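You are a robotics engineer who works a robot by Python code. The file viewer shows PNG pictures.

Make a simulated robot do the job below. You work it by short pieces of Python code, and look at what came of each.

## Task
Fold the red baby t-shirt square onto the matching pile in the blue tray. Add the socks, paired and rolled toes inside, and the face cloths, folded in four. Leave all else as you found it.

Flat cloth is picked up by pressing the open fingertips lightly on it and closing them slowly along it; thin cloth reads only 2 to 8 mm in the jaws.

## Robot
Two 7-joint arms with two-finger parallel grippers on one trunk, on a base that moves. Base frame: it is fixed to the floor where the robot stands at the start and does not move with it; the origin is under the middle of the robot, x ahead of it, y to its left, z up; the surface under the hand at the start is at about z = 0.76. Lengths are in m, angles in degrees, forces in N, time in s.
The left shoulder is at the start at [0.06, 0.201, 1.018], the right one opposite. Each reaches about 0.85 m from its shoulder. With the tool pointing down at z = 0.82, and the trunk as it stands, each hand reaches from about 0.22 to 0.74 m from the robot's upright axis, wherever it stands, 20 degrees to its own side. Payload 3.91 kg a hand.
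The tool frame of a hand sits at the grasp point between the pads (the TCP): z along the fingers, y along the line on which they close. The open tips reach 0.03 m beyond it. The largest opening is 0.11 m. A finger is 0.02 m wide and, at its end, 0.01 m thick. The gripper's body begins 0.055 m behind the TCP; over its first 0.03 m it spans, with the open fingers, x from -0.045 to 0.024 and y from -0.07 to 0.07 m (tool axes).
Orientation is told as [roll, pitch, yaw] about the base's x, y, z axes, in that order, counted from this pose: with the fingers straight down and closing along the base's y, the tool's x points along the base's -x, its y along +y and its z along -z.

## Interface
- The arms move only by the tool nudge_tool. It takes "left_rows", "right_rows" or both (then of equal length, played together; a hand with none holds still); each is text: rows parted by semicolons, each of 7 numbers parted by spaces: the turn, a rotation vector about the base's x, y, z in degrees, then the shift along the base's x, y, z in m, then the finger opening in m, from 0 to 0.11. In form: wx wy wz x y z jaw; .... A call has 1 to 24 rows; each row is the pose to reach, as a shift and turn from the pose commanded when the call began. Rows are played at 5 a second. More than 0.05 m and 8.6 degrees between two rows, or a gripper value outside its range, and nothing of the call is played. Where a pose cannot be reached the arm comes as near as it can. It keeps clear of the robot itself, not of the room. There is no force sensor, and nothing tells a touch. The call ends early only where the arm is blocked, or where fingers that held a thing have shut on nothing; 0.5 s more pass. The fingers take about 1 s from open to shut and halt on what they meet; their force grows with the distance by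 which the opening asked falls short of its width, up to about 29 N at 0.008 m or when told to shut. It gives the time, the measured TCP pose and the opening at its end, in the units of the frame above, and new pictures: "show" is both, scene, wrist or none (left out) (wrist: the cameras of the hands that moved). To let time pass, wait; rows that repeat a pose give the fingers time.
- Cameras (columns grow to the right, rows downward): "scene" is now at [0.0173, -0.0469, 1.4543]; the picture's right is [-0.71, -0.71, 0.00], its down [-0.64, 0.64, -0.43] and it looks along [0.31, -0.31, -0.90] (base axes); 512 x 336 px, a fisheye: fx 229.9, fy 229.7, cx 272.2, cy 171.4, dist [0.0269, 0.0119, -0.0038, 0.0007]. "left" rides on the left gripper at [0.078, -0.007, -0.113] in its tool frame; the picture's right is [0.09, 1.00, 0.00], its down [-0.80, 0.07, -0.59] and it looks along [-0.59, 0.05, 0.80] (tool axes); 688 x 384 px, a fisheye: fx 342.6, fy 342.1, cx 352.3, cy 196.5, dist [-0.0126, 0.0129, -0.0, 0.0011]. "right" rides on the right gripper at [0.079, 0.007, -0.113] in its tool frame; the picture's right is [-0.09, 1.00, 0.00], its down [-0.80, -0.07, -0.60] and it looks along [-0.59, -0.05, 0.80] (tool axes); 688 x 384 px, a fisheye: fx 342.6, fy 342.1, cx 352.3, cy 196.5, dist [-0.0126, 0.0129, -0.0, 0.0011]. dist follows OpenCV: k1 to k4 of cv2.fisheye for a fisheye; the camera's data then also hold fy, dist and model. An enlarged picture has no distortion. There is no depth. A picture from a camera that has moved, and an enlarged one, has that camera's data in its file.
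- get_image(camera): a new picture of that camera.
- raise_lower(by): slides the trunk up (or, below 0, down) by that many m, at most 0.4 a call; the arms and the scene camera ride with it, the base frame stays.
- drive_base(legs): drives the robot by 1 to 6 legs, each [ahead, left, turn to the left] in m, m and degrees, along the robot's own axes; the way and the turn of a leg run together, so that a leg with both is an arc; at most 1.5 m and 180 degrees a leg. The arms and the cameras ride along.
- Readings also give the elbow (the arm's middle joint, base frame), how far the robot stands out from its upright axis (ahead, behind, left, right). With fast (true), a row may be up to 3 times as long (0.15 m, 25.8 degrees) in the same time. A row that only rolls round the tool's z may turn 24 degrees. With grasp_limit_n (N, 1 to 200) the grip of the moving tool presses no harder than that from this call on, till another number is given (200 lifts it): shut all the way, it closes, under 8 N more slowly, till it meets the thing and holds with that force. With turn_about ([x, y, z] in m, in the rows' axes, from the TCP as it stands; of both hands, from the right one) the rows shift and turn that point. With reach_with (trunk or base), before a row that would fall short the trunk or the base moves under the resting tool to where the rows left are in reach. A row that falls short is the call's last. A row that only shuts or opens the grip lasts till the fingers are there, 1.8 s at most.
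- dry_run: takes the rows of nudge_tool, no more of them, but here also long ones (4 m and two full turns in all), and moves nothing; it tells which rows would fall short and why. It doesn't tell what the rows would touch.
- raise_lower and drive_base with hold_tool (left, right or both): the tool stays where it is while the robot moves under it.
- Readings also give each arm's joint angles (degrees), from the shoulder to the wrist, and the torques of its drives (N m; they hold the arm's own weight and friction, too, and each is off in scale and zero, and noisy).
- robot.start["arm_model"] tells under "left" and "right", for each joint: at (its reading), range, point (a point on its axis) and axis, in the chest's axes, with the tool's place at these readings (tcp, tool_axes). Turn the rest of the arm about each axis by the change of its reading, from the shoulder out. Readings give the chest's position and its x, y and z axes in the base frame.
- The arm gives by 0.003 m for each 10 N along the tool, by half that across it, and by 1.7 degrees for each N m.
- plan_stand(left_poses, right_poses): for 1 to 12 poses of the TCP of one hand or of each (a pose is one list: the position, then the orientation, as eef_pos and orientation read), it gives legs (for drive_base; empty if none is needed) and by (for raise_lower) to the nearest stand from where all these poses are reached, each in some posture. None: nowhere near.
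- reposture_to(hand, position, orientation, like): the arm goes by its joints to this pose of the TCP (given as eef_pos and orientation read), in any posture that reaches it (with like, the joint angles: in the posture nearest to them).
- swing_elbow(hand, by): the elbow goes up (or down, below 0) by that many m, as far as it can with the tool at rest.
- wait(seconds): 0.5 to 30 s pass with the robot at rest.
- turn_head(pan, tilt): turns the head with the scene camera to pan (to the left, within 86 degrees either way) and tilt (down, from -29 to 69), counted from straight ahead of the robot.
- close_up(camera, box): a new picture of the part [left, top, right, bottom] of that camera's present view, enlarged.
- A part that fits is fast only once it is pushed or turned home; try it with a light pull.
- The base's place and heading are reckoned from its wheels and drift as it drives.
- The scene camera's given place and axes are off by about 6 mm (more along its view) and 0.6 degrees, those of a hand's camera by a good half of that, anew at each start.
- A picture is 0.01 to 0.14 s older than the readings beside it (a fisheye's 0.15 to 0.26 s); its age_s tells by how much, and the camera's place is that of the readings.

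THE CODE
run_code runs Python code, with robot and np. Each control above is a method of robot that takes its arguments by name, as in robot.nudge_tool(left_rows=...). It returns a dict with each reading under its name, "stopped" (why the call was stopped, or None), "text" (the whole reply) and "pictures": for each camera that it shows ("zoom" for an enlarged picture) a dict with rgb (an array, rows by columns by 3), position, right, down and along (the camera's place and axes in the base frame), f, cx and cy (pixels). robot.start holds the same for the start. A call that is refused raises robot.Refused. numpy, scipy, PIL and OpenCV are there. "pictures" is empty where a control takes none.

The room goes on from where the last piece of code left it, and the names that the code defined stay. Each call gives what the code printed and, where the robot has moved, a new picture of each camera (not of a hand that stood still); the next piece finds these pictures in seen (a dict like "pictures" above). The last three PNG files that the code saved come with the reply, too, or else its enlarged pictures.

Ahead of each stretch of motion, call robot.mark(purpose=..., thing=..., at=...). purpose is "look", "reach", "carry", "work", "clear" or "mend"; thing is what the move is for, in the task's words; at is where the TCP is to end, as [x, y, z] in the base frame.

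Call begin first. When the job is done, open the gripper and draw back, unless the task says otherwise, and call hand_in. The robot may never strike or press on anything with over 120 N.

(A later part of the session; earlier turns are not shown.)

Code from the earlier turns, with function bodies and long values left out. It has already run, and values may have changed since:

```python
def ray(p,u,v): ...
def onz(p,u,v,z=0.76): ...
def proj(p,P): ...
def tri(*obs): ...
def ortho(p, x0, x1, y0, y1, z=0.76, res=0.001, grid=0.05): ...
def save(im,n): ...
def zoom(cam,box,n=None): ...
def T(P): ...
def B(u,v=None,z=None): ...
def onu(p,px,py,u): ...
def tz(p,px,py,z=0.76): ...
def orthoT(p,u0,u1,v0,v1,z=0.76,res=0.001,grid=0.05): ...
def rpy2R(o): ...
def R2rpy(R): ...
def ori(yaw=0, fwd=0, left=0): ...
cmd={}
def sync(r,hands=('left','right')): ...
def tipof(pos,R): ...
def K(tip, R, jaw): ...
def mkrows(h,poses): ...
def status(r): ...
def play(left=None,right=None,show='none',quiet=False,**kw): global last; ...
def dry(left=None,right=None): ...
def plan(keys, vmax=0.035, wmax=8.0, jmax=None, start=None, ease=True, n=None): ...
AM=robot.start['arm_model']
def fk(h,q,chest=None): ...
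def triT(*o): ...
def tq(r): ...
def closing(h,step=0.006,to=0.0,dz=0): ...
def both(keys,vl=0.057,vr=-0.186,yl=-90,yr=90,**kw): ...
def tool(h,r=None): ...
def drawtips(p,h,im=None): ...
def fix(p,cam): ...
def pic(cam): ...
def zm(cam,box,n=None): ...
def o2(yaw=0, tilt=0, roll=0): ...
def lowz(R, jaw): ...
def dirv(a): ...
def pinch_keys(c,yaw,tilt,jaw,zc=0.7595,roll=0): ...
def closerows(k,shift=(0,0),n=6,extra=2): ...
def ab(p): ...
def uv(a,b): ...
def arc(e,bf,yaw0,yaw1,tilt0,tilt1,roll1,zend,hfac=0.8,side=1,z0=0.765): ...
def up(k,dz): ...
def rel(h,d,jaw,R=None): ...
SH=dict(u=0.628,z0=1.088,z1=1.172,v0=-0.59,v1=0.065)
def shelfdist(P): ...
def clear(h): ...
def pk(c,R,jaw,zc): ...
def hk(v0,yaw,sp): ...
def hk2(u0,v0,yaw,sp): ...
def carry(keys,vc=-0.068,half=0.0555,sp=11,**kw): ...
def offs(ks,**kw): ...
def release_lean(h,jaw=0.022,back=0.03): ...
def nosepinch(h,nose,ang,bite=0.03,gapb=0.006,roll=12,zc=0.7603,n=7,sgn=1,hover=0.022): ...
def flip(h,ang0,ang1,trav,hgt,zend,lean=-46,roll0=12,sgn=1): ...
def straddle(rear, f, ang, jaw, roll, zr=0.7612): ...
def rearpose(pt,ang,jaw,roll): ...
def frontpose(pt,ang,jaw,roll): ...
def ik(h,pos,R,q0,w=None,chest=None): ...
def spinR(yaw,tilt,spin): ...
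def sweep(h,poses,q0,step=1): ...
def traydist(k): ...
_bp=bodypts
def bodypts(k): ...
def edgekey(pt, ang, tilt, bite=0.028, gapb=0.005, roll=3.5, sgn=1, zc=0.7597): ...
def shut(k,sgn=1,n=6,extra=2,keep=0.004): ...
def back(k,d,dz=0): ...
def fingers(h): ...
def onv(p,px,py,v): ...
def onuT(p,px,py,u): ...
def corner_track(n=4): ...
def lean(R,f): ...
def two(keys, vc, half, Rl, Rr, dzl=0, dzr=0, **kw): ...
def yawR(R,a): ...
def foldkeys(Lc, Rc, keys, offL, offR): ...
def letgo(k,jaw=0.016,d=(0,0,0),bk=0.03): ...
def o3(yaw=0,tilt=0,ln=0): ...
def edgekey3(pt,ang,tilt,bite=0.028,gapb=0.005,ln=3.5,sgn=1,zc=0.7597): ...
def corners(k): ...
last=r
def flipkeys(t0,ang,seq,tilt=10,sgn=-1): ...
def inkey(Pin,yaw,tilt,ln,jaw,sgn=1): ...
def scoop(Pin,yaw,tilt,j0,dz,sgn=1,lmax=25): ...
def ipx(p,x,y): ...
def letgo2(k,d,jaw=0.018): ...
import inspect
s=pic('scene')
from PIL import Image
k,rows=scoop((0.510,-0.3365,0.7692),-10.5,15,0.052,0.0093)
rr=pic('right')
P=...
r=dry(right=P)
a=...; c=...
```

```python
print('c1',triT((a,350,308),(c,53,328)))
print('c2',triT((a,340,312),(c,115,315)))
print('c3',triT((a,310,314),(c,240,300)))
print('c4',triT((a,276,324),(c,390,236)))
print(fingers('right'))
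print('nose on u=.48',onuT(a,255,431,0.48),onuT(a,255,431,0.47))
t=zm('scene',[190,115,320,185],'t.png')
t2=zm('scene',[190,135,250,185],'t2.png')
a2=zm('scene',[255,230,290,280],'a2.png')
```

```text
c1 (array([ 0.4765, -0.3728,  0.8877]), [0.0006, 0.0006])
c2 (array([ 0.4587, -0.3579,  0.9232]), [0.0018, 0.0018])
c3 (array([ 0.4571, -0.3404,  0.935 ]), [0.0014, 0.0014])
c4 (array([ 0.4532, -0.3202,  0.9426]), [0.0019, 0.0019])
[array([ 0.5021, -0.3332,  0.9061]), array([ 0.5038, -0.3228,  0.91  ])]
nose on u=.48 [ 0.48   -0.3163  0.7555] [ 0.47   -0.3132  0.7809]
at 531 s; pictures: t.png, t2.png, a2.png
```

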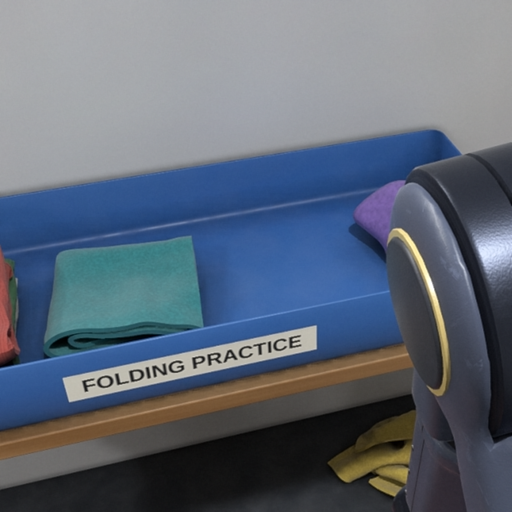

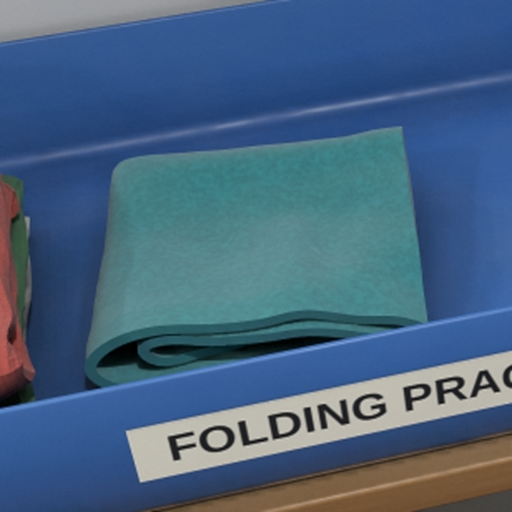

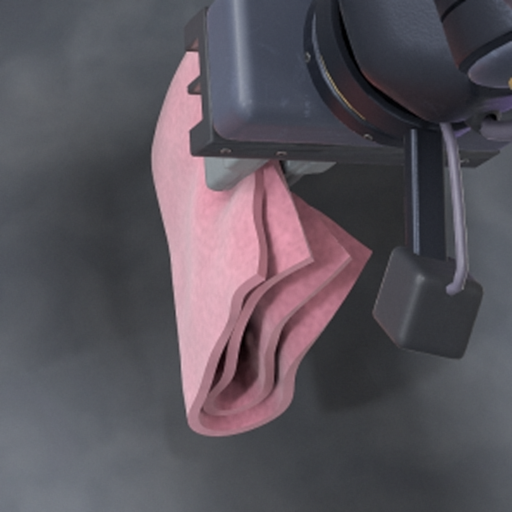

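```python
print('sock tip',tz(t,355,212,1.125),'teal far right',tz(t2,402,128,1.115),'teal near right',tz(t2,427,322,1.115))
keys=[((0.50,-0.335,1.08),o3(-7,16,20)),((0.55,-0.345,1.27),o3(-2,22,20)),((0.67,-0.35,1.295),o3(2,28,20)),((0.752,-0.348,1.24),o3(3,22,21)),((0.758,-0.352,1.190),o3(3,17,22)),((0.758,-0.382,1.157),o3(3,15,25)),((0.758,-0.408,1.134),o3(3,15,28)),((0.758,-0.418,1.124),o3(3,15,29))]
ks=[K(p,R,0) for p,R in keys]
P=plan({'right':ks},vmax=[.04,.04,.035,.026,.016,.012,.011,.008])['right']
print(len(P))
r=dry(right=P)
sweep('right',P,last['right_joint angles'],3)
for k in P[8::2]+[P[-1]]:
    bp=bodypts(k); m=(bp[:,1]<-0.455)&(bp[:,0]>0.66)
    print(tipof(k[0],k[1]).round(3),traydist(k), bp[m,2].min().round(3) if m.any() else None)
```

```text
sock tip [ 0.8231 -0.4683  1.125 ] teal far right [ 0.8465 -0.3072  1.115 ] teal near right [ 0.7101 -0.2894  1.115 ]
30
every row is in reach
0 [-37, 39, -47, 128, 83, 25, -69] 0.0 elbow [0.32, -0.35, 1.43] wr [0.44, -0.39, 1.14]
3 [-72, 32, -84, 125, 51, 42, -35] 0.0 elbow [0.21, -0.32, 1.47] wr [0.43, -0.4, 1.26]
6 [-91, 34, -108, 110, 40, 64, -23] 0.0 elbow [0.15, -0.3, 1.47] wr [0.43, -0.41, 1.39]
9 [-85, 32, -105, 90, 38, 76, -17] 0.0 elbow [0.17, -0.31, 1.47] wr [0.46, -0.42, 1.48]
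12 [-57, 37, -86, 69, 47, 79, -19] 0.0 elbow [0.26, -0.31, 1.45] wr [0.55, -0.42, 1.49]
15 [-35, 48, -75, 49, 56, 85, -17] 0.0 elbow [0.36, -0.32, 1.4] wr [0.65, -0.43, 1.46]
18 [-28, 53, -71, 45, 58, 87, -17] 0.0 elbow [0.39, -0.33, 1.37] wr [0.68, -0.44, 1.42]
21 [-24, 55, -68, 45, 59, 88, -20] 0.0 elbow [0.41, -0.34, 1.36] wr [0.7, -0.45, 1.38]
24 [-19, 56, -66, 45, 61, 89, -24] 0.0 elbow [0.42, -0.36, 1.35] wr [0.7, -0.49, 1.35]
27 [-15, 56, -65, 46, 63, 89, -27] 0.0 elbow [0.42, -0.38, 1.34] wr [0.7, -0.52, 1.34]
29 [-13, 57, -64, 46, 64, 89, -28] 0.0 elbow [0.43, -0.38, 1.33] wr [0.7, -0.53, 1.32]
[ 0.538 -0.344  1.255] {'front': np.float64(0.181), 'right': np.float64(0.216), 'back': np.float64(0.363), 'floor': np.float64(0.192), 'wall': np.float64(0.344)} None
[ 0.584 -0.347  1.283] {'front': np.float64(0.187), 'right': np.float64(0.219), 'back': np.float64(0.337), 'floor': np.float64(0.217), 'wall': np.float64(0.305)} None
[ 0.66  -0.35   1.295] {'front': np.float64(0.167), 'right': np.float64(0.206), 'back': np.float64(0.285), 'floor': np.float64(0.226), 'wall': np.float64(0.231)} None
[ 0.715 -0.349  1.28 ] {'front': np.float64(0.148), 'right': np.float64(0.19), 'back': np.float64(0.232), 'floor': np.float64(0.213), 'wall': np.float64(0.172)} 1.371
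[ 0.751 -0.348  1.244] {'front': np.float64(0.121), 'right': np.float64(0.165), 'back': np.float64(0.177), 'floor': np.float64(0.179), 'wall': np.float64(0.13)} 1.331
[ 0.757 -0.349  1.211] {'front': np.float64(0.097), 'right': np.float64(0.143), 'back': np.float64(0.143), 'floor': np.float64(0.148), 'wall': np.float64(0.119)} 1.3
[ 0.758 -0.354  1.184] {'front': np.float64(0.079), 'right': np.float64(0.124), 'back': np.float64(0.119), 'floor': np.float64(0.121), 'wall': np.float64(0.113)} 1.24
[ 0.758 -0.37   1.167] {'front': np.float64(0.068), 'right': np.float64(0.1), 'back': np.float64(0.106), 'floor': np.float64(0.102), 'wall': np.float64(0.111)} 1.207
[ 0.758 -0.387  1.152] {'front': np.float64(0.061), 'right': np.float64(0.076), 'back': np.float64(0.097), 'floor': np.float64(0.085), 'wall': np.float64(0.11)} 1.19
[ 0.758 -0.404  1.138] {'front': np.float64(0.047), 'right': np.float64(0.052), 'back': np.float64(0.092), 'floor': np.float64(0.068), 'wall': np.float64(0.11)} 1.173
[ 0.758 -0.416  1.127] {'front': np.float64(0.035), 'right': np.float64(0.033), 'back': np.float64(0.09), 'floor': np.float64(0.054), 'wall': np.float64(0.11)} 1.159
[ 0.758 -0.418  1.124] {'front': np.float64(0.032), 'right': np.float64(0.03), 'back': np.float64(0.09), 'floor': np.float64(0.051), 'wall': np.float64(0.11)} 1.156
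at 531 s; pictures: scene
```

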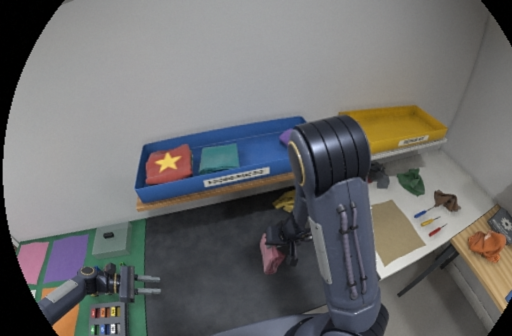

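```python
keys=[((0.50,-0.335,1.08),o3(-7,16,20)),((0.55,-0.345,1.27),o3(-2,22,20)),((0.67,-0.35,1.295),o3(2,28,20)),((0.752,-0.348,1.24),o3(3,22,21)),((0.758,-0.353,1.192),o3(3,17,22)),((0.758,-0.378,1.162),o3(3,15,24))]
ks=[K(p,R,0) for p,R in keys]
P=plan({'right':ks},vmax=[.04,.04,.035,.026,.016,.012])['right']
print(len(P))
r=dry(right=P)
if 'every row' in r['text']:
    play(right=P)
    t=zm('scene',[200,115,320,185],'t.png'); c=zm('right',[120,0,560,280],'c.png')
```

```text
24
every row is in reach
t=536.2 stopped=None
 left tip [0.4694 0.0608 0.9001] err [-0.6  0.8  0.1] rot 0.3 gap 0.0304 elbow [0.23 0.34 1.2 ] q [ 76  60  49 100  -9  60  62]
 right tip [ 0.7587 -0.3788  1.1612] err [ 0.7 -0.8 -0.8] rot 0.2 gap 0.0110 elbow [ 0.41 -0.37  1.36] q [-20  53 -61  45  54  87 -20]
at 536 s; pictures: scene, right, t.png, c.png
```

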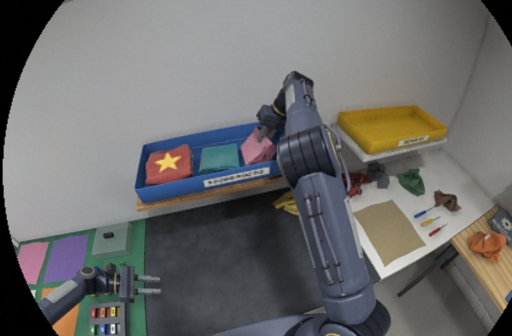

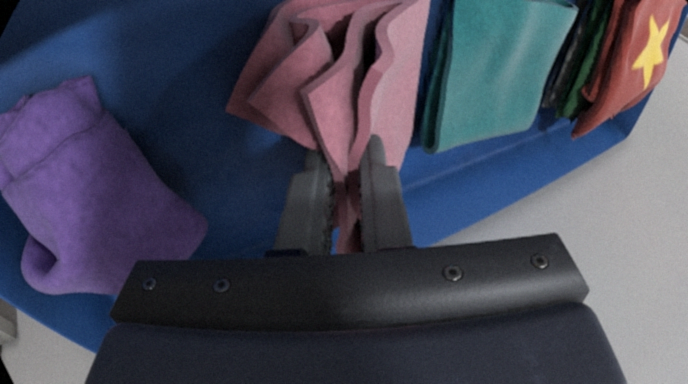

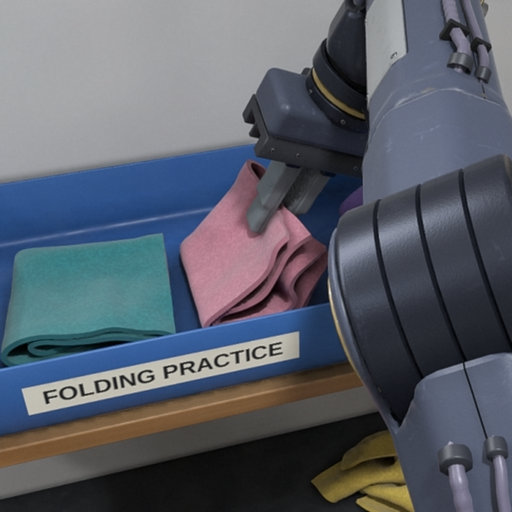

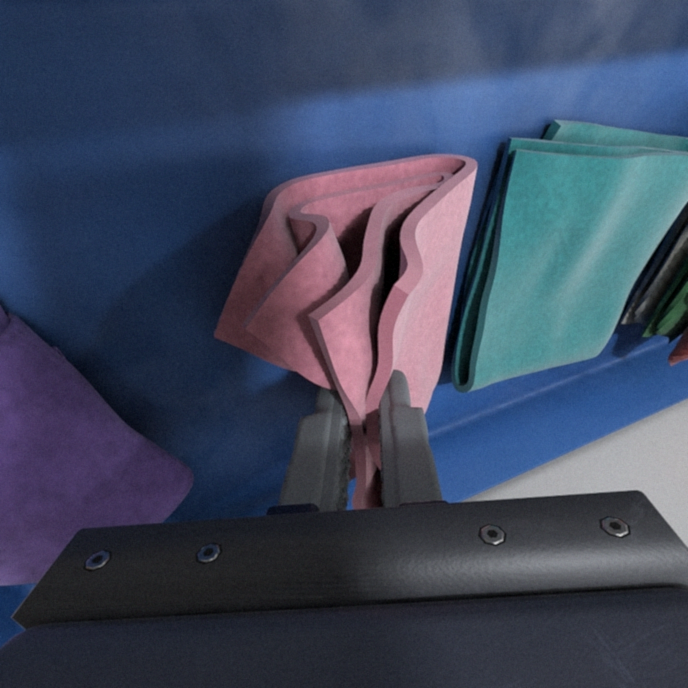

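```python
rr=pic('right')
print('nose near',triT((t,203,326),(c,470,163)),'nose far',tz(t,182,248,1.115))
keys=[((0.758,-0.402,1.139),o3(3,15,25)),((0.758,-0.415,1.126),o3(3,15,26))]
ks=[K(p,R,0) for p,R in keys]
P=plan({'right':ks},vmax=[.011,.008])['right']
bp=bodypts(P[-1]); m=(bp[:,1]<-0.455)&(bp[:,0]>0.66); print(bp[m,2].min(),traydist(P[-1]))
r=dry(right=P)
if 'every row' in r['text']:
    play(right=P)
    t=zm('scene',[225,120,295,185],'t.png'); c=zm('right',[120,0,560,280],'c.png')
```

```text
nose near (array([ 0.6985, -0.3109,  1.1242]), [0.0021, 0.0021]) nose far [ 0.8202 -0.3188  1.115 ]
1.1635253317773904 {'front': np.float64(0.037), 'right': np.float64(0.039), 'back': np.float64(0.091), 'floor': np.float64(0.059), 'wall': np.float64(0.11)}
every row is in reach
t=538.8 stopped=None
 left tip [0.4694 0.0606 0.9002] err [-0.6  0.6  0.2] rot 0.3 gap 0.0304 elbow [0.23 0.34 1.2 ] q [ 76  60  49 100  -9  60  62]
 right tip [ 0.7581 -0.4161  1.1257] err [ 0.2 -1.1 -0.3] rot 0.1 gap 0.0110 elbow [ 0.42 -0.39  1.35] q [-14  54 -58  47  55  85 -26]
at 539 s; pictures: scene, right, t.png, c.png
```

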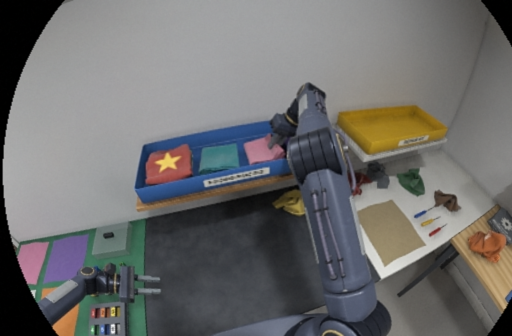

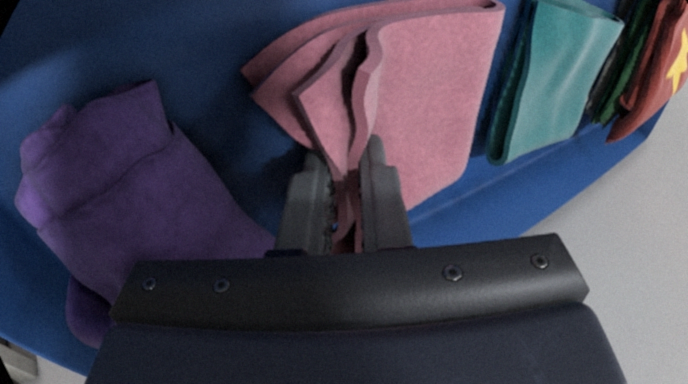

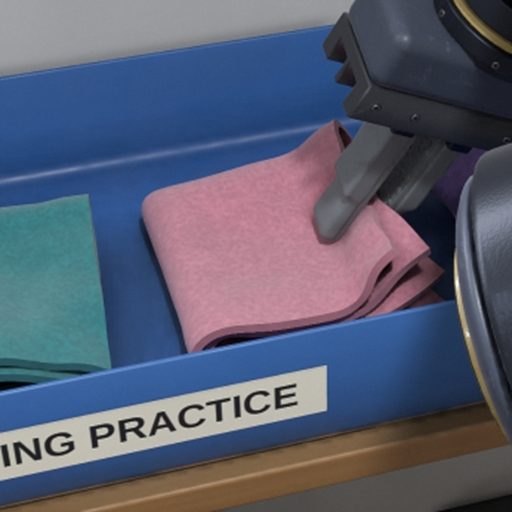

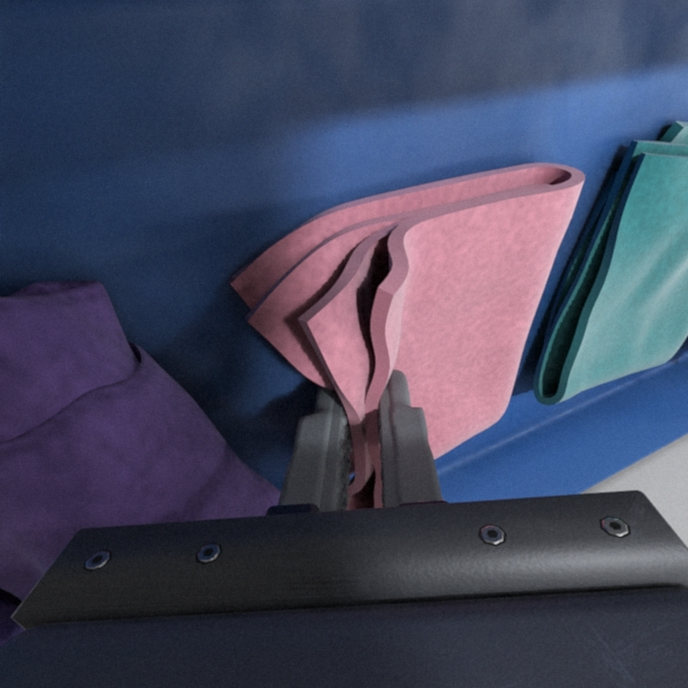

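```python
k=cmd['right']
L=letgo(k,jaw=0.026,bk=0.042,d=(0.006,-0.004,0))
t1=tipof(L[-1][0],L[-1][1]);print(t1)
P=plan({'right':[K(t1+np.array([-0.02,-0.005,0.045]),o3(3,22,22),0.03),K((0.67,-0.44,1.24),o3(0,32,15),0.03)]},start={'right':L[-1]},vmax=[0.025,0.035])['right']
for q in L+P: print(tipof(q[0],q[1]).round(3),{a:float(b) for a,b in traydist(q).items()})
r=dry(right=L+P)
if 'every row' in r['text']:
    robot.mark(purpose='clear',thing='pink face cloth',at=P[-1][0].tolist())
    play(right=L+P)
    t=zm('scene',[225,120,295,185],'t.png'); c=zm('right',[160,60,560,300],'c.png')
```

```text
[ 0.7536 -0.4275  1.1673]
[ 0.758 -0.41   1.128] {'front': 0.04, 'right': 0.044, 'back': 0.091, 'floor': 0.061, 'wall': 0.11}
[ 0.757 -0.405  1.131] {'front': 0.042, 'right': 0.05, 'back': 0.092, 'floor': 0.063, 'wall': 0.111}
[ 0.756 -0.407  1.134] {'front': 0.046, 'right': 0.05, 'back': 0.093, 'floor': 0.067, 'wall': 0.112}
[ 0.756 -0.413  1.144] {'front': 0.054, 'right': 0.049, 'back': 0.096, 'floor': 0.076, 'wall': 0.112}
[ 0.755 -0.421  1.156] {'front': 0.06, 'right': 0.047, 'back': 0.102, 'floor': 0.089, 'wall': 0.113}
[ 0.754 -0.427  1.167] {'front': 0.064, 'right': 0.049, 'back': 0.107, 'floor': 0.1, 'wall': 0.115}
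[ 0.752 -0.428  1.178] {'front': 0.068, 'right': 0.057, 'back': 0.117, 'floor': 0.111, 'wall': 0.118}
[ 0.745 -0.43   1.197] {'front': 0.076, 'right': 0.074, 'back': 0.14, 'floor': 0.131, 'wall': 0.131}
[ 0.733 -0.433  1.213] {'front': 0.085, 'right': 0.088, 'back': 0.165, 'floor': 0.147, 'wall': 0.147}
[ 0.714 -0.435  1.226] {'front': 0.095, 'right': 0.101, 'back': 0.198, 'floor': 0.16, 'wall': 0.175}
[ 0.686 -0.438  1.236] {'front': 0.108, 'right': 0.114, 'back': 0.236, 'floor': 0.17, 'wall': 0.211}
[ 0.67 -0.44  1.24] {'front': 0.116, 'right': 0.122, 'back': 0.256, 'floor': 0.174, 'wall': 0.232}
every row is in reach
t=541.7 stopped=None
 left tip [0.4695 0.0608 0.9001] err [-0.5  0.8  0.1] rot 0.3 gap 0.0304 elbow [0.23 0.34 1.2 ] q [ 76  60  49 100  -9  60  62]
 right tip [ 0.6697 -0.4404  1.2403] err [-0.4 -0.4  0.2] rot 0.2 gap 0.0302 elbow [ 0.26 -0.36  1.46] q [-50  31 -80  79  41  63 -30]
at 542 s; pictures: scene, right, t.png, c.png
```

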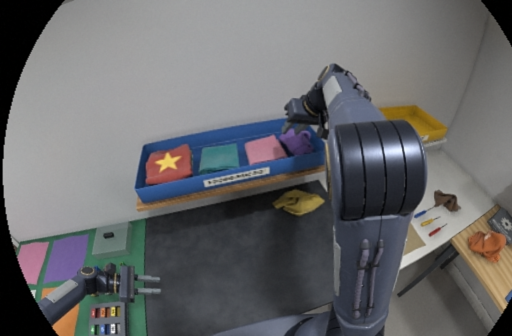

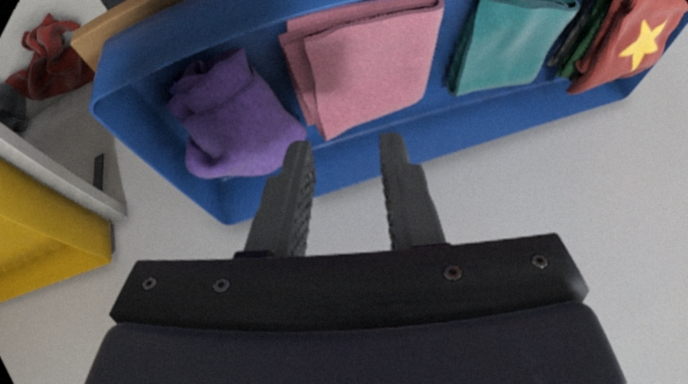

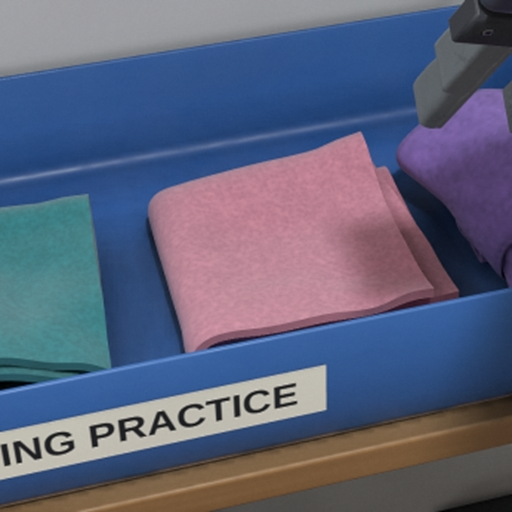

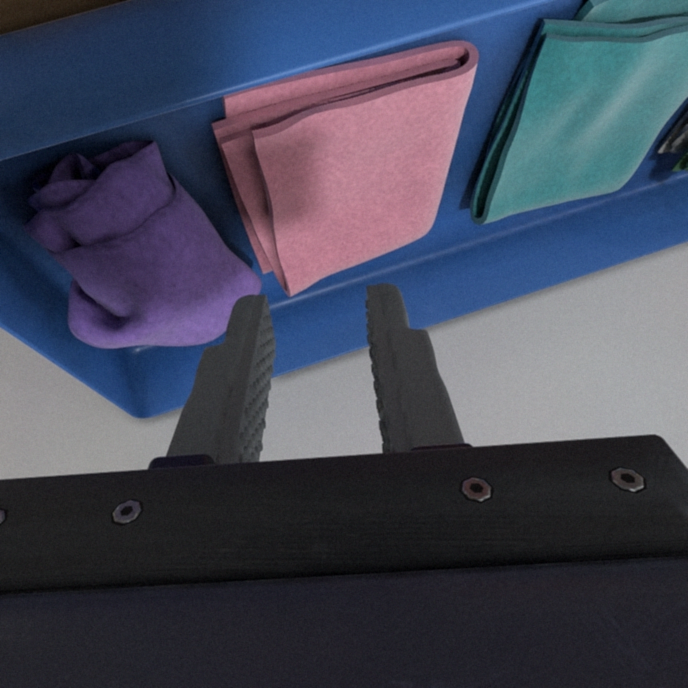

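```python
y=zm('scene',[268,178,332,228],'y.png')
y2=zm('scene',[240,160,400,290],'y2.png')
print(y['rgb'].shape)
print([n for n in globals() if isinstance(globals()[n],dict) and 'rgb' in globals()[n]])
```

```text
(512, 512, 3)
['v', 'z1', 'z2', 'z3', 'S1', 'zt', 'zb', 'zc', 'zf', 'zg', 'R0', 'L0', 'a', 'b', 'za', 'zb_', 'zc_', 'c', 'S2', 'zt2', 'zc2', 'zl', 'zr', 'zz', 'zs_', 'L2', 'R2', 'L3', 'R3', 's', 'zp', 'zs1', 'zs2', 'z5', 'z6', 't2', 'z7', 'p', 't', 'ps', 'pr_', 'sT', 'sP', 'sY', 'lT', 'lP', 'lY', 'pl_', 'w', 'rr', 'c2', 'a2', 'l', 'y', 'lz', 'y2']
at 542 s; pictures: y.png, y2.png
```

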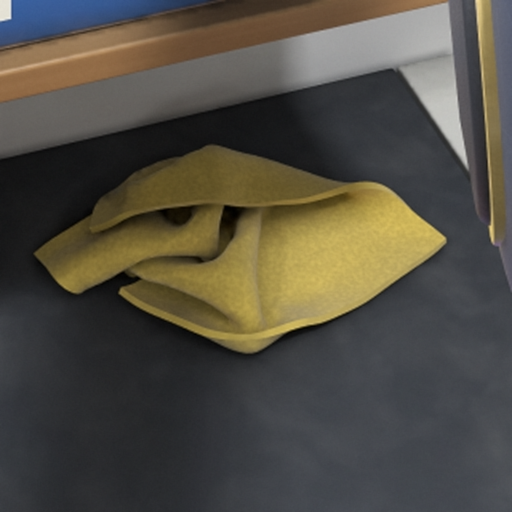

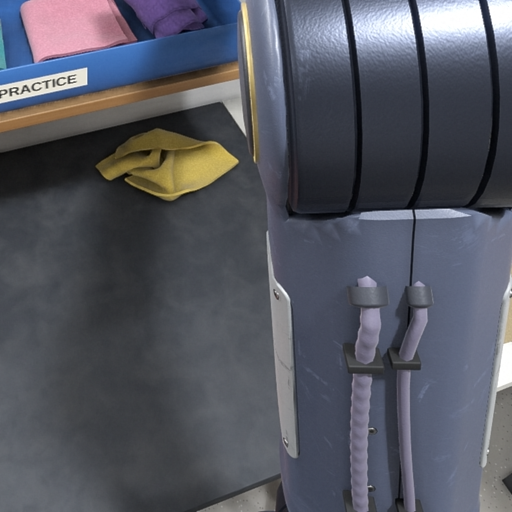

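```python
import linecache
ks_=sorted([k for k in linecache.cache if k.startswith('code')],key=lambda s:int(s[4:]) if s[4:].isdigit() else -1)
print(len(ks_),ks_[-3:])
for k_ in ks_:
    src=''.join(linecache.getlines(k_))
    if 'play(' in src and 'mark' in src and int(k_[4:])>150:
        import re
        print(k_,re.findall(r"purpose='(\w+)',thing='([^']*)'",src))
```

```text
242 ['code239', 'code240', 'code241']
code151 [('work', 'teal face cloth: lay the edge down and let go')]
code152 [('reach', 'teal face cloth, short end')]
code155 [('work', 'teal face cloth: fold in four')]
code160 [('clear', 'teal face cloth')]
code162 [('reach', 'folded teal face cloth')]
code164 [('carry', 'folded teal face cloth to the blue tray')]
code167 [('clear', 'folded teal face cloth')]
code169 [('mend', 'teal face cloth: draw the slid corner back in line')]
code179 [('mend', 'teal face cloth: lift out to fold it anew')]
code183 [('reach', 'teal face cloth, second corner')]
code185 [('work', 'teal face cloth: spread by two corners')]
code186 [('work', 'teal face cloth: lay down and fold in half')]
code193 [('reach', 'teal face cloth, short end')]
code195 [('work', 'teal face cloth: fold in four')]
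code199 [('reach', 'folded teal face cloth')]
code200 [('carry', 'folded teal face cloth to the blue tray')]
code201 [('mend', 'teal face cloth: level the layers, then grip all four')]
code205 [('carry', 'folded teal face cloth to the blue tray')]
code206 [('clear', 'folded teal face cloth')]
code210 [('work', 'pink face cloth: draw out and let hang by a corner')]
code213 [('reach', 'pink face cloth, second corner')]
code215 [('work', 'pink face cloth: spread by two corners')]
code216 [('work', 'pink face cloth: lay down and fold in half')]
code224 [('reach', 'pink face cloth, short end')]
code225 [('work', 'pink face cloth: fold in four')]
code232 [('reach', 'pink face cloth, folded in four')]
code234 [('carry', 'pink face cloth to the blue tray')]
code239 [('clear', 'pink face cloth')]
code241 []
at 542 s; pictures: none, as the robot has not moved
```

```python
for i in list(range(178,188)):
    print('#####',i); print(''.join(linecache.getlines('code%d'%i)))
print(np.array(AM['right']['range']).tolist(),np.array(AM['left']['range']).tolist())
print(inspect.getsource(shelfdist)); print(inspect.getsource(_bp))
```

```text
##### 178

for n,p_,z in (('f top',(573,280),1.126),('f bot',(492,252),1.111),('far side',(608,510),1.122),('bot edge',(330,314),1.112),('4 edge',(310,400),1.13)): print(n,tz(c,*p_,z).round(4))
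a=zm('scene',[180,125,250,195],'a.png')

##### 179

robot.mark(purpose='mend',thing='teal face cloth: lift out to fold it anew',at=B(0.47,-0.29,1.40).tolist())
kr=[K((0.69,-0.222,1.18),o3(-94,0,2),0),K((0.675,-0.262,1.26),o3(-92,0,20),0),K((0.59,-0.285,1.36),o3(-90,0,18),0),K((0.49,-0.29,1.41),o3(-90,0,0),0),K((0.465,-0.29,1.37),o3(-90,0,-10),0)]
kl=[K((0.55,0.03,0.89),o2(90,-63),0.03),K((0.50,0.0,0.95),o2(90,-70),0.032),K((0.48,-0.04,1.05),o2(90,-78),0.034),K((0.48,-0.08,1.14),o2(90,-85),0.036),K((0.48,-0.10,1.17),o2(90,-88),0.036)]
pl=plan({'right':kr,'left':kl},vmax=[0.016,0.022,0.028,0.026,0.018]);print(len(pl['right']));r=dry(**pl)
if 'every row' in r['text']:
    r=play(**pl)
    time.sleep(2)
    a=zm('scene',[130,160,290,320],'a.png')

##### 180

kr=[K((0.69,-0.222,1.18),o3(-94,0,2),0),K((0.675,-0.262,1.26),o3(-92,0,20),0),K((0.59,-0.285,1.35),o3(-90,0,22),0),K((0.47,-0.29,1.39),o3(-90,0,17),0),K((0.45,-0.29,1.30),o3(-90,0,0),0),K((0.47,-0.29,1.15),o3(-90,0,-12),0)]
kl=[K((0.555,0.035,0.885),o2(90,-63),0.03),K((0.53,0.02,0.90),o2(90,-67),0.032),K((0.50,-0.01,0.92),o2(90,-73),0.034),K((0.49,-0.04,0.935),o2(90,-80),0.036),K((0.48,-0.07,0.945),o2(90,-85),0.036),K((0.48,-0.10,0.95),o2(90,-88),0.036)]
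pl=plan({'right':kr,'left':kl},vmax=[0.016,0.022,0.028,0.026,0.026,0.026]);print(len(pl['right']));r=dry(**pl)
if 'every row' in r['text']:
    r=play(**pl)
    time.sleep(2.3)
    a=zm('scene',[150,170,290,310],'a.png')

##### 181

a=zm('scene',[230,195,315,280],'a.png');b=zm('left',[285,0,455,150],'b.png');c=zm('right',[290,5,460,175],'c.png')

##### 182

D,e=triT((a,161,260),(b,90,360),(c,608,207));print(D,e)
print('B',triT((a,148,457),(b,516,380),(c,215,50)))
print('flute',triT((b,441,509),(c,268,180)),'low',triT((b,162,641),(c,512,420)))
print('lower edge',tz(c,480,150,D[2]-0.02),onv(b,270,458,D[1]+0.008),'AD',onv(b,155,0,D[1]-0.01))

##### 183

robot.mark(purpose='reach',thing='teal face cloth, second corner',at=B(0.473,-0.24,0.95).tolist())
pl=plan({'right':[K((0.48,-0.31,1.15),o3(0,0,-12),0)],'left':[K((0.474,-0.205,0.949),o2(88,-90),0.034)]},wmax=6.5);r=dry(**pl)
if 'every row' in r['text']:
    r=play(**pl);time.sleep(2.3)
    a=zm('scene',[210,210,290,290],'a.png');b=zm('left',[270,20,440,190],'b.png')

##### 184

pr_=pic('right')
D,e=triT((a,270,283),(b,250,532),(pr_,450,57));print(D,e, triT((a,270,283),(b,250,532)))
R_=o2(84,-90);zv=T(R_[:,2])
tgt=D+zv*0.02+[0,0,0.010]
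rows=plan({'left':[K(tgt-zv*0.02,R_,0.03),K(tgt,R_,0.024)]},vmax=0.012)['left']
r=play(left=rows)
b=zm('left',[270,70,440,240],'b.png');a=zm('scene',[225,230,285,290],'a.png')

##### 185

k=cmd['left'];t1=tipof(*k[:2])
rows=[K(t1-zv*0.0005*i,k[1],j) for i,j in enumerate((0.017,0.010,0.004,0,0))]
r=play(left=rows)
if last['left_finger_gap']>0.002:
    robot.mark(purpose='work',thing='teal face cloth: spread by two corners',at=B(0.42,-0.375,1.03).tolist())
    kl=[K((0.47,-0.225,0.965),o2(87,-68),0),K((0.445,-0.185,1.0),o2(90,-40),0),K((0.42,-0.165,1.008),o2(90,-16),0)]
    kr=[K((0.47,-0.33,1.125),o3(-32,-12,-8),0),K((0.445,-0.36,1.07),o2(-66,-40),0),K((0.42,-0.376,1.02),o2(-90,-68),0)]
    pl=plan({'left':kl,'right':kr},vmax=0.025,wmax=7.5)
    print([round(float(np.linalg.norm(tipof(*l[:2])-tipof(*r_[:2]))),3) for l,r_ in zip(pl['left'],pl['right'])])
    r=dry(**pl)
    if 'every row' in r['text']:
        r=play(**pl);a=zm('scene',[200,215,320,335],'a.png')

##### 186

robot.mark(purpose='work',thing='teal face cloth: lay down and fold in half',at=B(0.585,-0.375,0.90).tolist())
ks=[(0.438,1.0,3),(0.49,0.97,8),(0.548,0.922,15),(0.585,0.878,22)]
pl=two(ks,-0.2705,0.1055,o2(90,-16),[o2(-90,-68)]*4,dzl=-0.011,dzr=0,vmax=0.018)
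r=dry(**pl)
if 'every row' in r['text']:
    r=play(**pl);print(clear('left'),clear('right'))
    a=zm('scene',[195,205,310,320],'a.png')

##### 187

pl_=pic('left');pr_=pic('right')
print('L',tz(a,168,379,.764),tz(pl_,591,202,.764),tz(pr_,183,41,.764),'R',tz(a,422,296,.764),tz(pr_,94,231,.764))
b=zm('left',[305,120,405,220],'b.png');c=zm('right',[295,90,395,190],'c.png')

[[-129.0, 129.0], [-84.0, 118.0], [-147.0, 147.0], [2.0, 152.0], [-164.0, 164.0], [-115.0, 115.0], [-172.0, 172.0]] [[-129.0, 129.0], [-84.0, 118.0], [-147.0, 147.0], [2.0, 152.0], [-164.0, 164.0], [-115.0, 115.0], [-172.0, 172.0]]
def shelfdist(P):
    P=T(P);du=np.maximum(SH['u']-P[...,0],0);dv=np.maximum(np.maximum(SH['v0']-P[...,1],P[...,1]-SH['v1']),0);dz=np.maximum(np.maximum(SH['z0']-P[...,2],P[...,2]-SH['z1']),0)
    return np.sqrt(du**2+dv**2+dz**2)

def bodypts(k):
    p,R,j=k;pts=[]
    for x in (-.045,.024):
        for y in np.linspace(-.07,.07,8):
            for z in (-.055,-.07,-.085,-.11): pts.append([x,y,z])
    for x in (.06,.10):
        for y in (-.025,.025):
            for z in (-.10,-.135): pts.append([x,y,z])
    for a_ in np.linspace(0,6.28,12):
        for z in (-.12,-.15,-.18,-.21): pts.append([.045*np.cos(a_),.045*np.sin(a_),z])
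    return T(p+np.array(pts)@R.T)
at 542 s; pictures: none, as the robot has not moved
```

```python
print(SH)
for n,p_ in (('E',(446,240)),('E near1',(420,262)),('E near2',(370,298)),('E far1',(420,214)),('E far2',(398,195)),('H',(35,255)),('H near',(55,277)),('H near2',(77,293)),('H far',(60,236)),('H far2',(88,218)),('F',(120,292))):
    print(n,tz(y,*p_,.764).round(4))
pts,_,_=fk('right',last['right_joint angles']);print(T(pts).round(3))
yE=zm('scene',[308,190,330,212],'yE.png'); yH=zm('scene',[270,192,292,214],'yH.png')
```

```text
{'u': 0.628, 'z0': 1.088, 'z1': 1.172, 'v0': -0.59, 'v1': 0.065}
E [ 0.7418 -0.6812  0.764 ]
E near1 [ 0.7312 -0.6578  0.764 ]
E near2 [ 0.7157 -0.6165  0.764 ]
E far1 [ 0.7658 -0.6759  0.764 ]
E far2 [ 0.7844 -0.67    0.764 ]
H [ 0.8097 -0.4365  0.764 ]
H near [ 0.7896 -0.4426  0.764 ]
H near2 [ 0.7739 -0.4512  0.764 ]
H far [ 0.8192 -0.456   0.764 ]
H far2 [ 0.8276 -0.4773  0.764 ]
F [ 0.7666 -0.476   0.764 ]
[[ 0.153 -0.326  0.988]
 [ 0.153 -0.38   1.139]
 [ 0.186 -0.373  1.235]
 [ 0.262 -0.356  1.458]
 [ 0.352 -0.399  1.45 ]
 [ 0.542 -0.491  1.433]
 [ 0.58  -0.476  1.376]]
at 542 s; pictures: yE.png, yH.png
```

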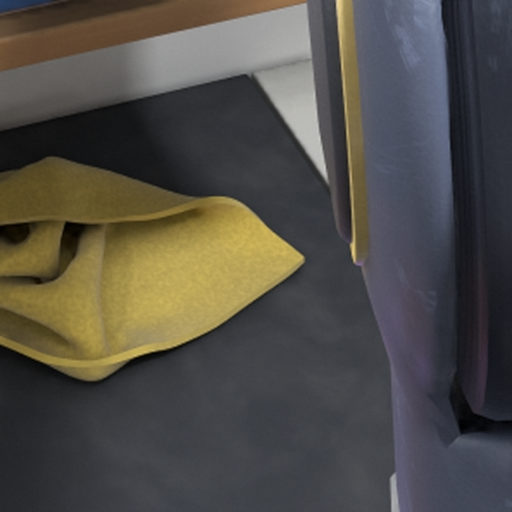

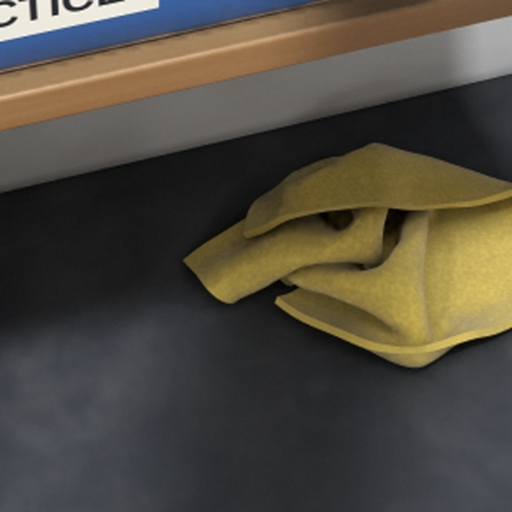

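```python
w=zm('right',[0,0,200,310],'w.png')
print([ (n,globals()[n].get('position').round(2).tolist()) for n in ['S1','S2','s','ps','sY']])
Image.fromarray(s['rgb'][90:290,300:500]).resize((1000,1000),Image.LANCZOS).save('s.png')
```

```text
[('S1', [0.06, -0.03, 1.48]), ('S2', [0.06, -0.03, 1.6]), ('s', [0.11, -0.24, 1.6]), ('ps', [-0.01, -0.34, 1.6]), ('sY', [-0.01, -0.34, 1.6])]
at 542 s; pictures: w.png, s.png
```

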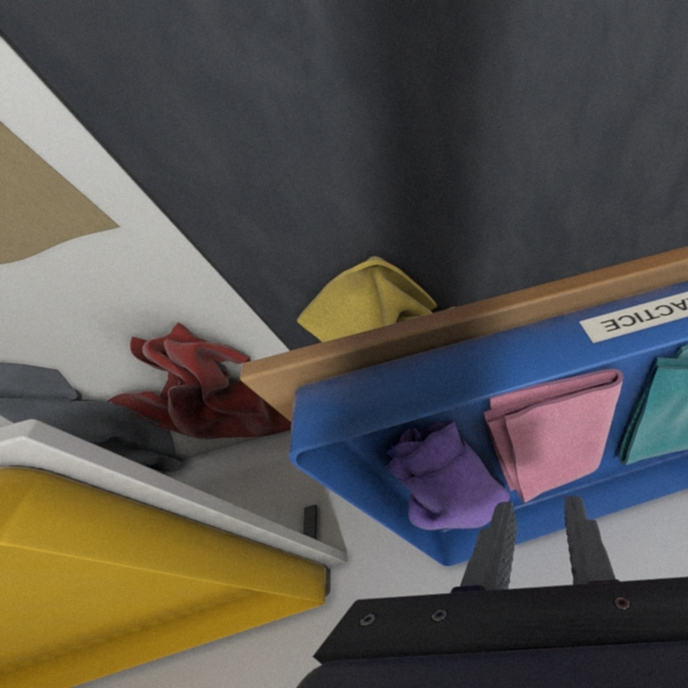

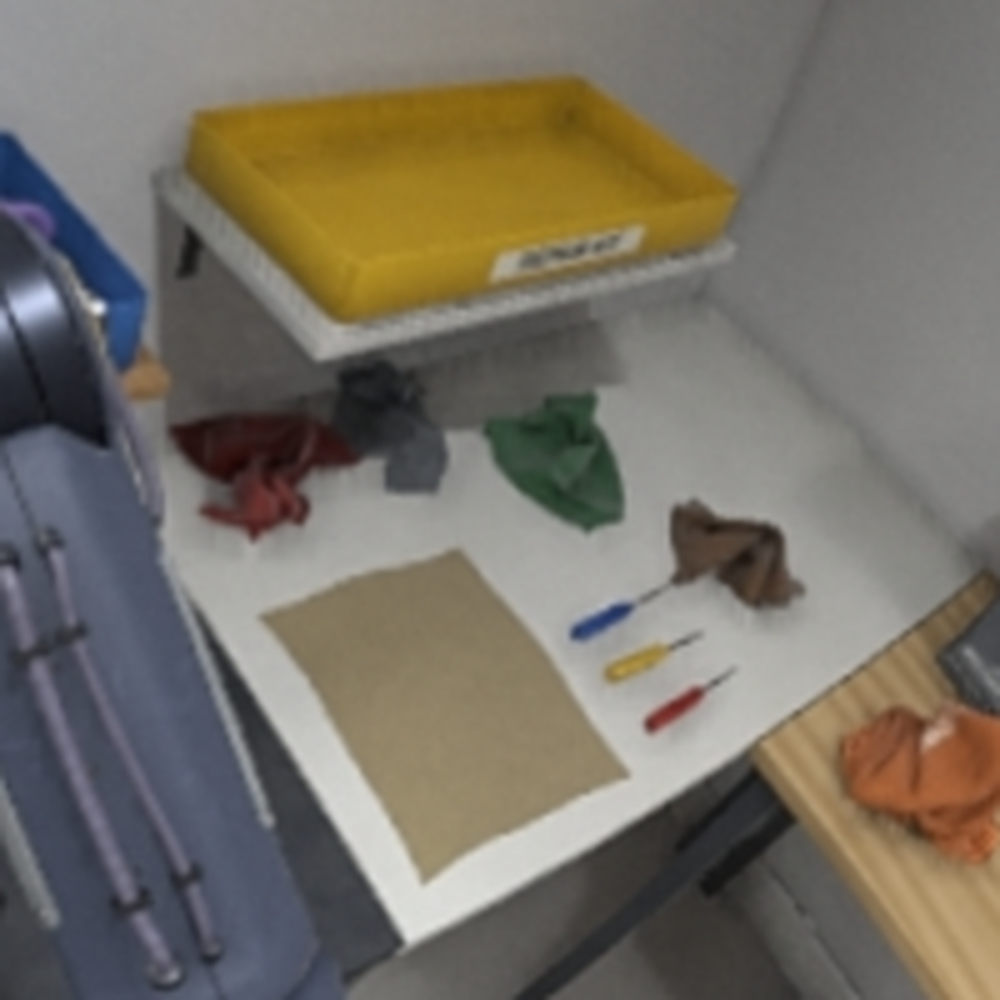

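```python
print('white shelf corner',triT((s,363.5,160),(w,33,422)),'white shelf back',triT((s,331,126),(w,345,558)))
print('wood corner',triT((s,333.5,165),(w,243,365)))
print('red tip',tz(w,180,323,0.765),tz(w,248,355,0.765))
print('E',triT((y,446,240),(w,297,321)),tz(w,297,321,.764),tz(w,318,338,.764),tz(w,330,283,.764))
kA=edgekey((0.7518,-0.679),102.5,32);print(corners(kA))
pR=plan({'right':[K((0.575,-0.49,1.215),o3(2,32,8),0.032),K((0.53,-0.57,1.05),o2(6,32,2),0.033),K((0.59,-0.635,0.885),o2(10,33,2),0.033),K((0.705,-0.665,0.80),o2(12.5,34,3),0.033),up(kA,0.014)]},vmax=[0.035,0.042,0.042,0.03,0.016])['right']
print(len(pR));r=dry(right=pR)
q=np.array(last['right_joint angles'],float);tt=np.linspace(0,1,30)[:,None]
for i,k in enumerate(pR):
    q,e=ik('right',k[0],k[1],q);pts,_,_=fk('right',q)
    bp=bodypts(k)
    if i%2==0: print(i,tipof(*k[:2]).round(2),q.astype(int),e,'elb',T(pts[3]).round(2),'wr',T(pts[5]).round(2),'fore',shelfdist(pts[3]+(pts[5]-pts[3])*tt).min().round(3),'body',shelfdist(np.array([B(*p) for p in bp])).min().round(3),'vmin',bp[:,1].min().round(3))
```

```text
white shelf corner (array([ 0.6203, -0.7147,  1.1077]), [0.003, 0.003]) white shelf back (array([ 0.8369, -0.6997,  1.1266]), [0.0008, 0.0008])
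wood corner (array([ 0.608 , -0.5733,  1.1329]), [0.0026, 0.0026])
red tip [ 0.7073 -0.8223  0.765 ] [ 0.7588 -0.7873  0.765 ]
E (array([ 0.7329, -0.6784,  0.7757]), [0.0035, 0.0035]) [ 0.7364 -0.6869  0.764 ] [ 0.7619 -0.6778  0.764 ] [ 0.7076 -0.611   0.764 ]
[[0.7534, -0.6838, 0.76], [0.7452, -0.6518, 0.7617]]
22
every row is in reach
0 [ 0.65 -0.45  1.24] [-54  29 -83  82  39  62 -31] 0.0 elb [ 0.25 -0.36  1.46] wr [ 0.53 -0.49  1.43] fore 0.281 body 0.116 vmin -0.55
2 [ 0.59 -0.48  1.22] [ -71   23 -100   95   33   58  -38] 0.0 elb [ 0.2  -0.37  1.47] wr [ 0.46 -0.52  1.42] fore 0.295 body 0.141 vmin -0.572
4 [ 0.56 -0.51  1.18] [ -76   20 -108  103   31   52  -48] 0.0 elb [ 0.18 -0.38  1.48] wr [ 0.43 -0.54  1.38] fore 0.287 body 0.125 vmin -0.599
6 [ 0.53 -0.55  1.1 ] [-60  11 -94 113  29  38 -60] 0.0 elb [ 0.18 -0.44  1.47] wr [ 0.41 -0.57  1.3 ] fore 0.252 body 0.099 vmin -0.633
8 [ 0.53 -0.58  1.02] [-20  20 -65 115  56  34 -93] 0.0 elb [ 0.26 -0.45  1.45] wr [ 0.41 -0.6   1.22] fore 0.223 body 0.101 vmin -0.666
10 [ 0.56 -0.61  0.94] [   2   35  -50  108   77   38 -115] 0.0 elb [ 0.35 -0.48  1.4 ] wr [ 0.44 -0.64  1.14] fore 0.195 body 0.094 vmin -0.7
12 [ 0.59 -0.64  0.88] [  12   47  -45   97   84   41 -120] 0.0 elb [ 0.39 -0.51  1.34] wr [ 0.47 -0.67  1.08] fore 0.18 body 0.104 vmin -0.726
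14 [ 0.64 -0.65  0.84] [  16   57  -42   84   84   43 -116] 0.0 elb [ 0.42 -0.52  1.29] wr [ 0.51 -0.69  1.04] fore 0.146 body 0.113 vmin -0.745
16 [ 0.69 -0.66  0.81] [  19   67  -42   68   82   45 -107] 0.0 elb [ 0.45 -0.52  1.23] wr [ 0.56 -0.7   1.  ] fore 0.116 body 0.111 vmin -0.759
18 [ 0.72 -0.67  0.79] [ 20  74 -44  56  79  47 -97] 0.0 elb [ 0.46 -0.52  1.19] wr [ 0.6  -0.7   0.98] fore 0.096 body 0.112 vmin -0.762
20 [ 0.75 -0.67  0.78] [ 21  79 -47  44  76  49 -87] 0.0 elb [ 0.46 -0.52  1.16] wr [ 0.64 -0.7   0.98] fore 0.081 body 0.118 vmin -0.762
at 542 s; pictures: scene
```

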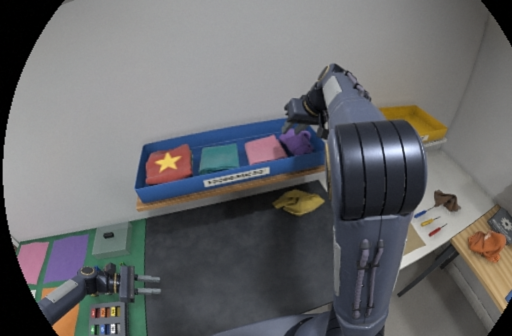

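```python
SH['v0']=-1.2; SH['z0']=1.08
kA=edgekey((0.749,-0.681),103,35)
pR=plan({'right':[K((0.57,-0.49,1.215),o3(2,32,8),0.032),K((0.525,-0.565,1.05),o2(6,33,2),0.033),K((0.585,-0.635,0.88),o2(10,36,2),0.033),K((0.70,-0.668,0.797),o2(13,37,3),0.033),up(kA,0.014)]},vmax=[0.035,0.042,0.042,0.03,0.016])['right']
r=dry(right=pR)
q=np.array(last['right_joint angles'],float);m=[]
for i,k in enumerate(pR):
    q,e=ik('right',k[0],k[1],q);pts,_,_=fk('right',q);bp=bodypts(k)
    m.append((shelfdist(pts[3]+(pts[5]-pts[3])*tt).min(),shelfdist(np.array([B(*p) for p in bp])).min()))
print(np.min(m,0))
if 'every row' in r['text'] and np.min(m)>0.075:
    robot.mark(purpose='reach',thing='yellow face cloth, flat corner',at=kA[0].tolist())
    play(right=pR);print(clear('right'),fingers('right'))
    a=zm('right',[230,40,480,260],'a.png')
```

```text
every row is in reach
[0.0956 0.0719]
at 542 s; pictures: scene
```

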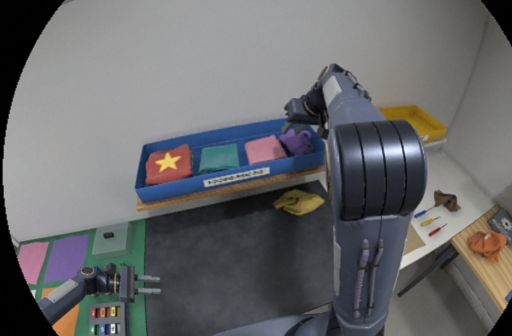

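```python
robot.mark(purpose='reach',thing='yellow face cloth, flat corner',at=kA[0].tolist())
play(right=pR);print(clear('right'),fingers('right'))
a=zm('right',[230,40,480,260],'a.png')
```

```text
t=546.9 stopped=None
 left tip [0.4693 0.0602 0.8999] err [-0.7  0.2 -0.1] rot 0.3 gap 0.0304 elbow [0.23 0.34 1.2 ] q [ 76  60  49 100  -9  60  62]
 right tip [ 0.7539 -0.6692  0.7802] err [-0.4 -1.2 -0.3] rot 0.2 gap 0.0332 elbow [ 0.34 -0.66  1.09] q [-125  -82 -125   46  -52   40  -42]
0.099 [array([ 0.7503, -0.687 ,  0.7737]), array([ 0.7416, -0.655 ,  0.7753])]
at 547 s; pictures: scene, right, a.png
```

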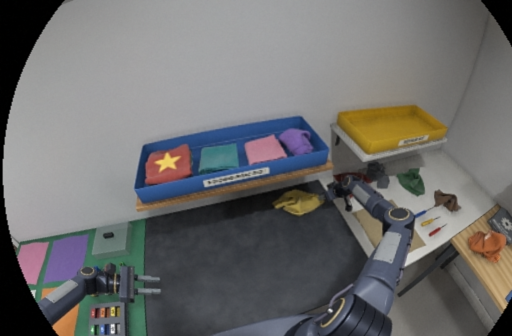

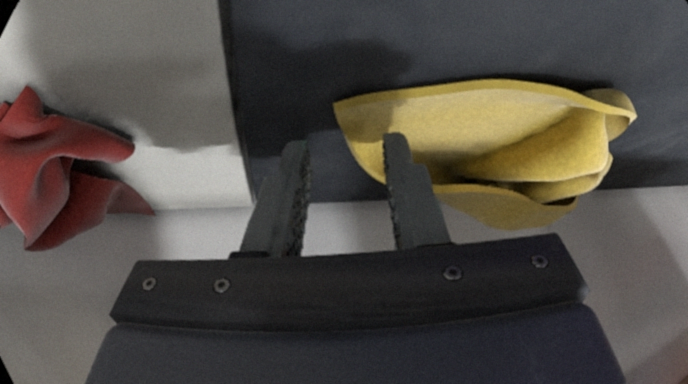

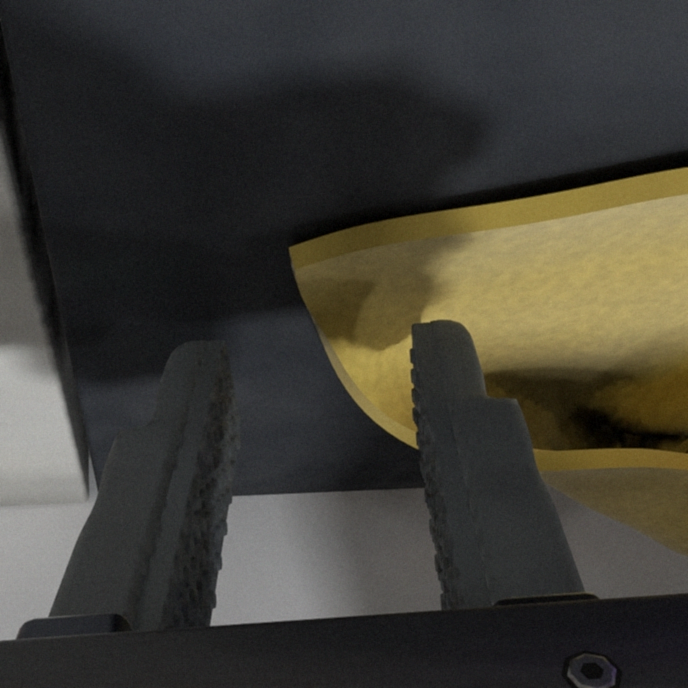

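```python
c0=tz(a,293,267,.764);e0=tz(a,305,302,.764);e1=tz(a,320,338,.764);print(c0,e0,e1,tz(a,290,248,.7607))
y=zm('scene',[300,185,340,215],'y.png')
ang_e=np.degrees(np.arctan2(e1[1]-c0[1],e1[0]-c0[0]));print(ang_e)
pt=c0[:2]+0.010*dirv(ang_e)[:2]
kA=edgekey(pt,103,35);print(corners(kA))
S_=shut(kA)
ks=[K((0.715,-0.64,0.795),o2(11,36,0),0),K((0.585,-0.54,0.885),o2(-12,33,-7),0),K((0.52,-0.40,1.03),o2(-45,27,-10),0),K((0.515,-0.34,1.15),o2(-60,25,-8),0)]
pl=plan({'right':ks},start={'right':S_[-1]},vmax=[0.02,0.028,0.028,0.024]);r=dry(right=[kA]+pl['right'])
q=sweep('right',pl['right'],last['right_joint angles'],3)
```

```text
[ 0.7416 -0.6755  0.764 ] [ 0.7537 -0.6713  0.764 ] [ 0.7684 -0.6657  0.764 ] [ 0.7404 -0.6759  0.7607]
20.113961620319913
[[0.7527, -0.6768, 0.76], [0.7442, -0.6449, 0.7617]]
right hand would fall short: row 16, 17, 18, 19, 20, 21, 22, 23, 24 (row 16: joint 1, 6 at its end (1 is at the shoulder); short by 0.028 m and 4.0 degrees; another posture of the arm reaches the last pose; with reach_with the robot looks for a place from which the rows are in reach)
0 [-124, -80, -128, 53, -55, 33, -35] 0.0 elbow [0.34, -0.66, 1.1] wr [0.62, -0.68, 0.97]
3 [-125, -63, -147, 78, -61, 14, -6] 0.0 elbow [0.32, -0.67, 1.2] wr [0.56, -0.64, 1.0]
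6 [-118, -57, -135, 102, -120, 30, 62] 0.0 elbow [0.28, -0.68, 1.23] wr [0.51, -0.56, 1.04]
9 [-120, -52, -129, 118, -125, 52, 85] 0.0 elbow [0.28, -0.67, 1.26] wr [0.47, -0.49, 1.08]
12 [-129, -49, -120, 124, -110, 72, 99] 0.0 elbow [0.31, -0.64, 1.28] wr [0.46, -0.41, 1.14]
15 [-129, -72, -90, 125, -106, 111, 104] 20.7 elbow [0.35, -0.65, 1.15] wr [0.45, -0.36, 1.2]
18 [-129, -47, -90, 122, -81, 92, 113] 56.8 elbow [0.31, -0.64, 1.29] wr [0.44, -0.36, 1.27]
21 [-129, -26, -90, 117, -61, 81, 112] 72.9 elbow [0.25, -0.59, 1.38] wr [0.42, -0.34, 1.34]
23 [-129, -17, -90, 113, -53, 79, 111] 78.0 elbow [0.21, -0.56, 1.42] wr [0.42, -0.33, 1.38]
at 547 s; pictures: scene, y.png
```

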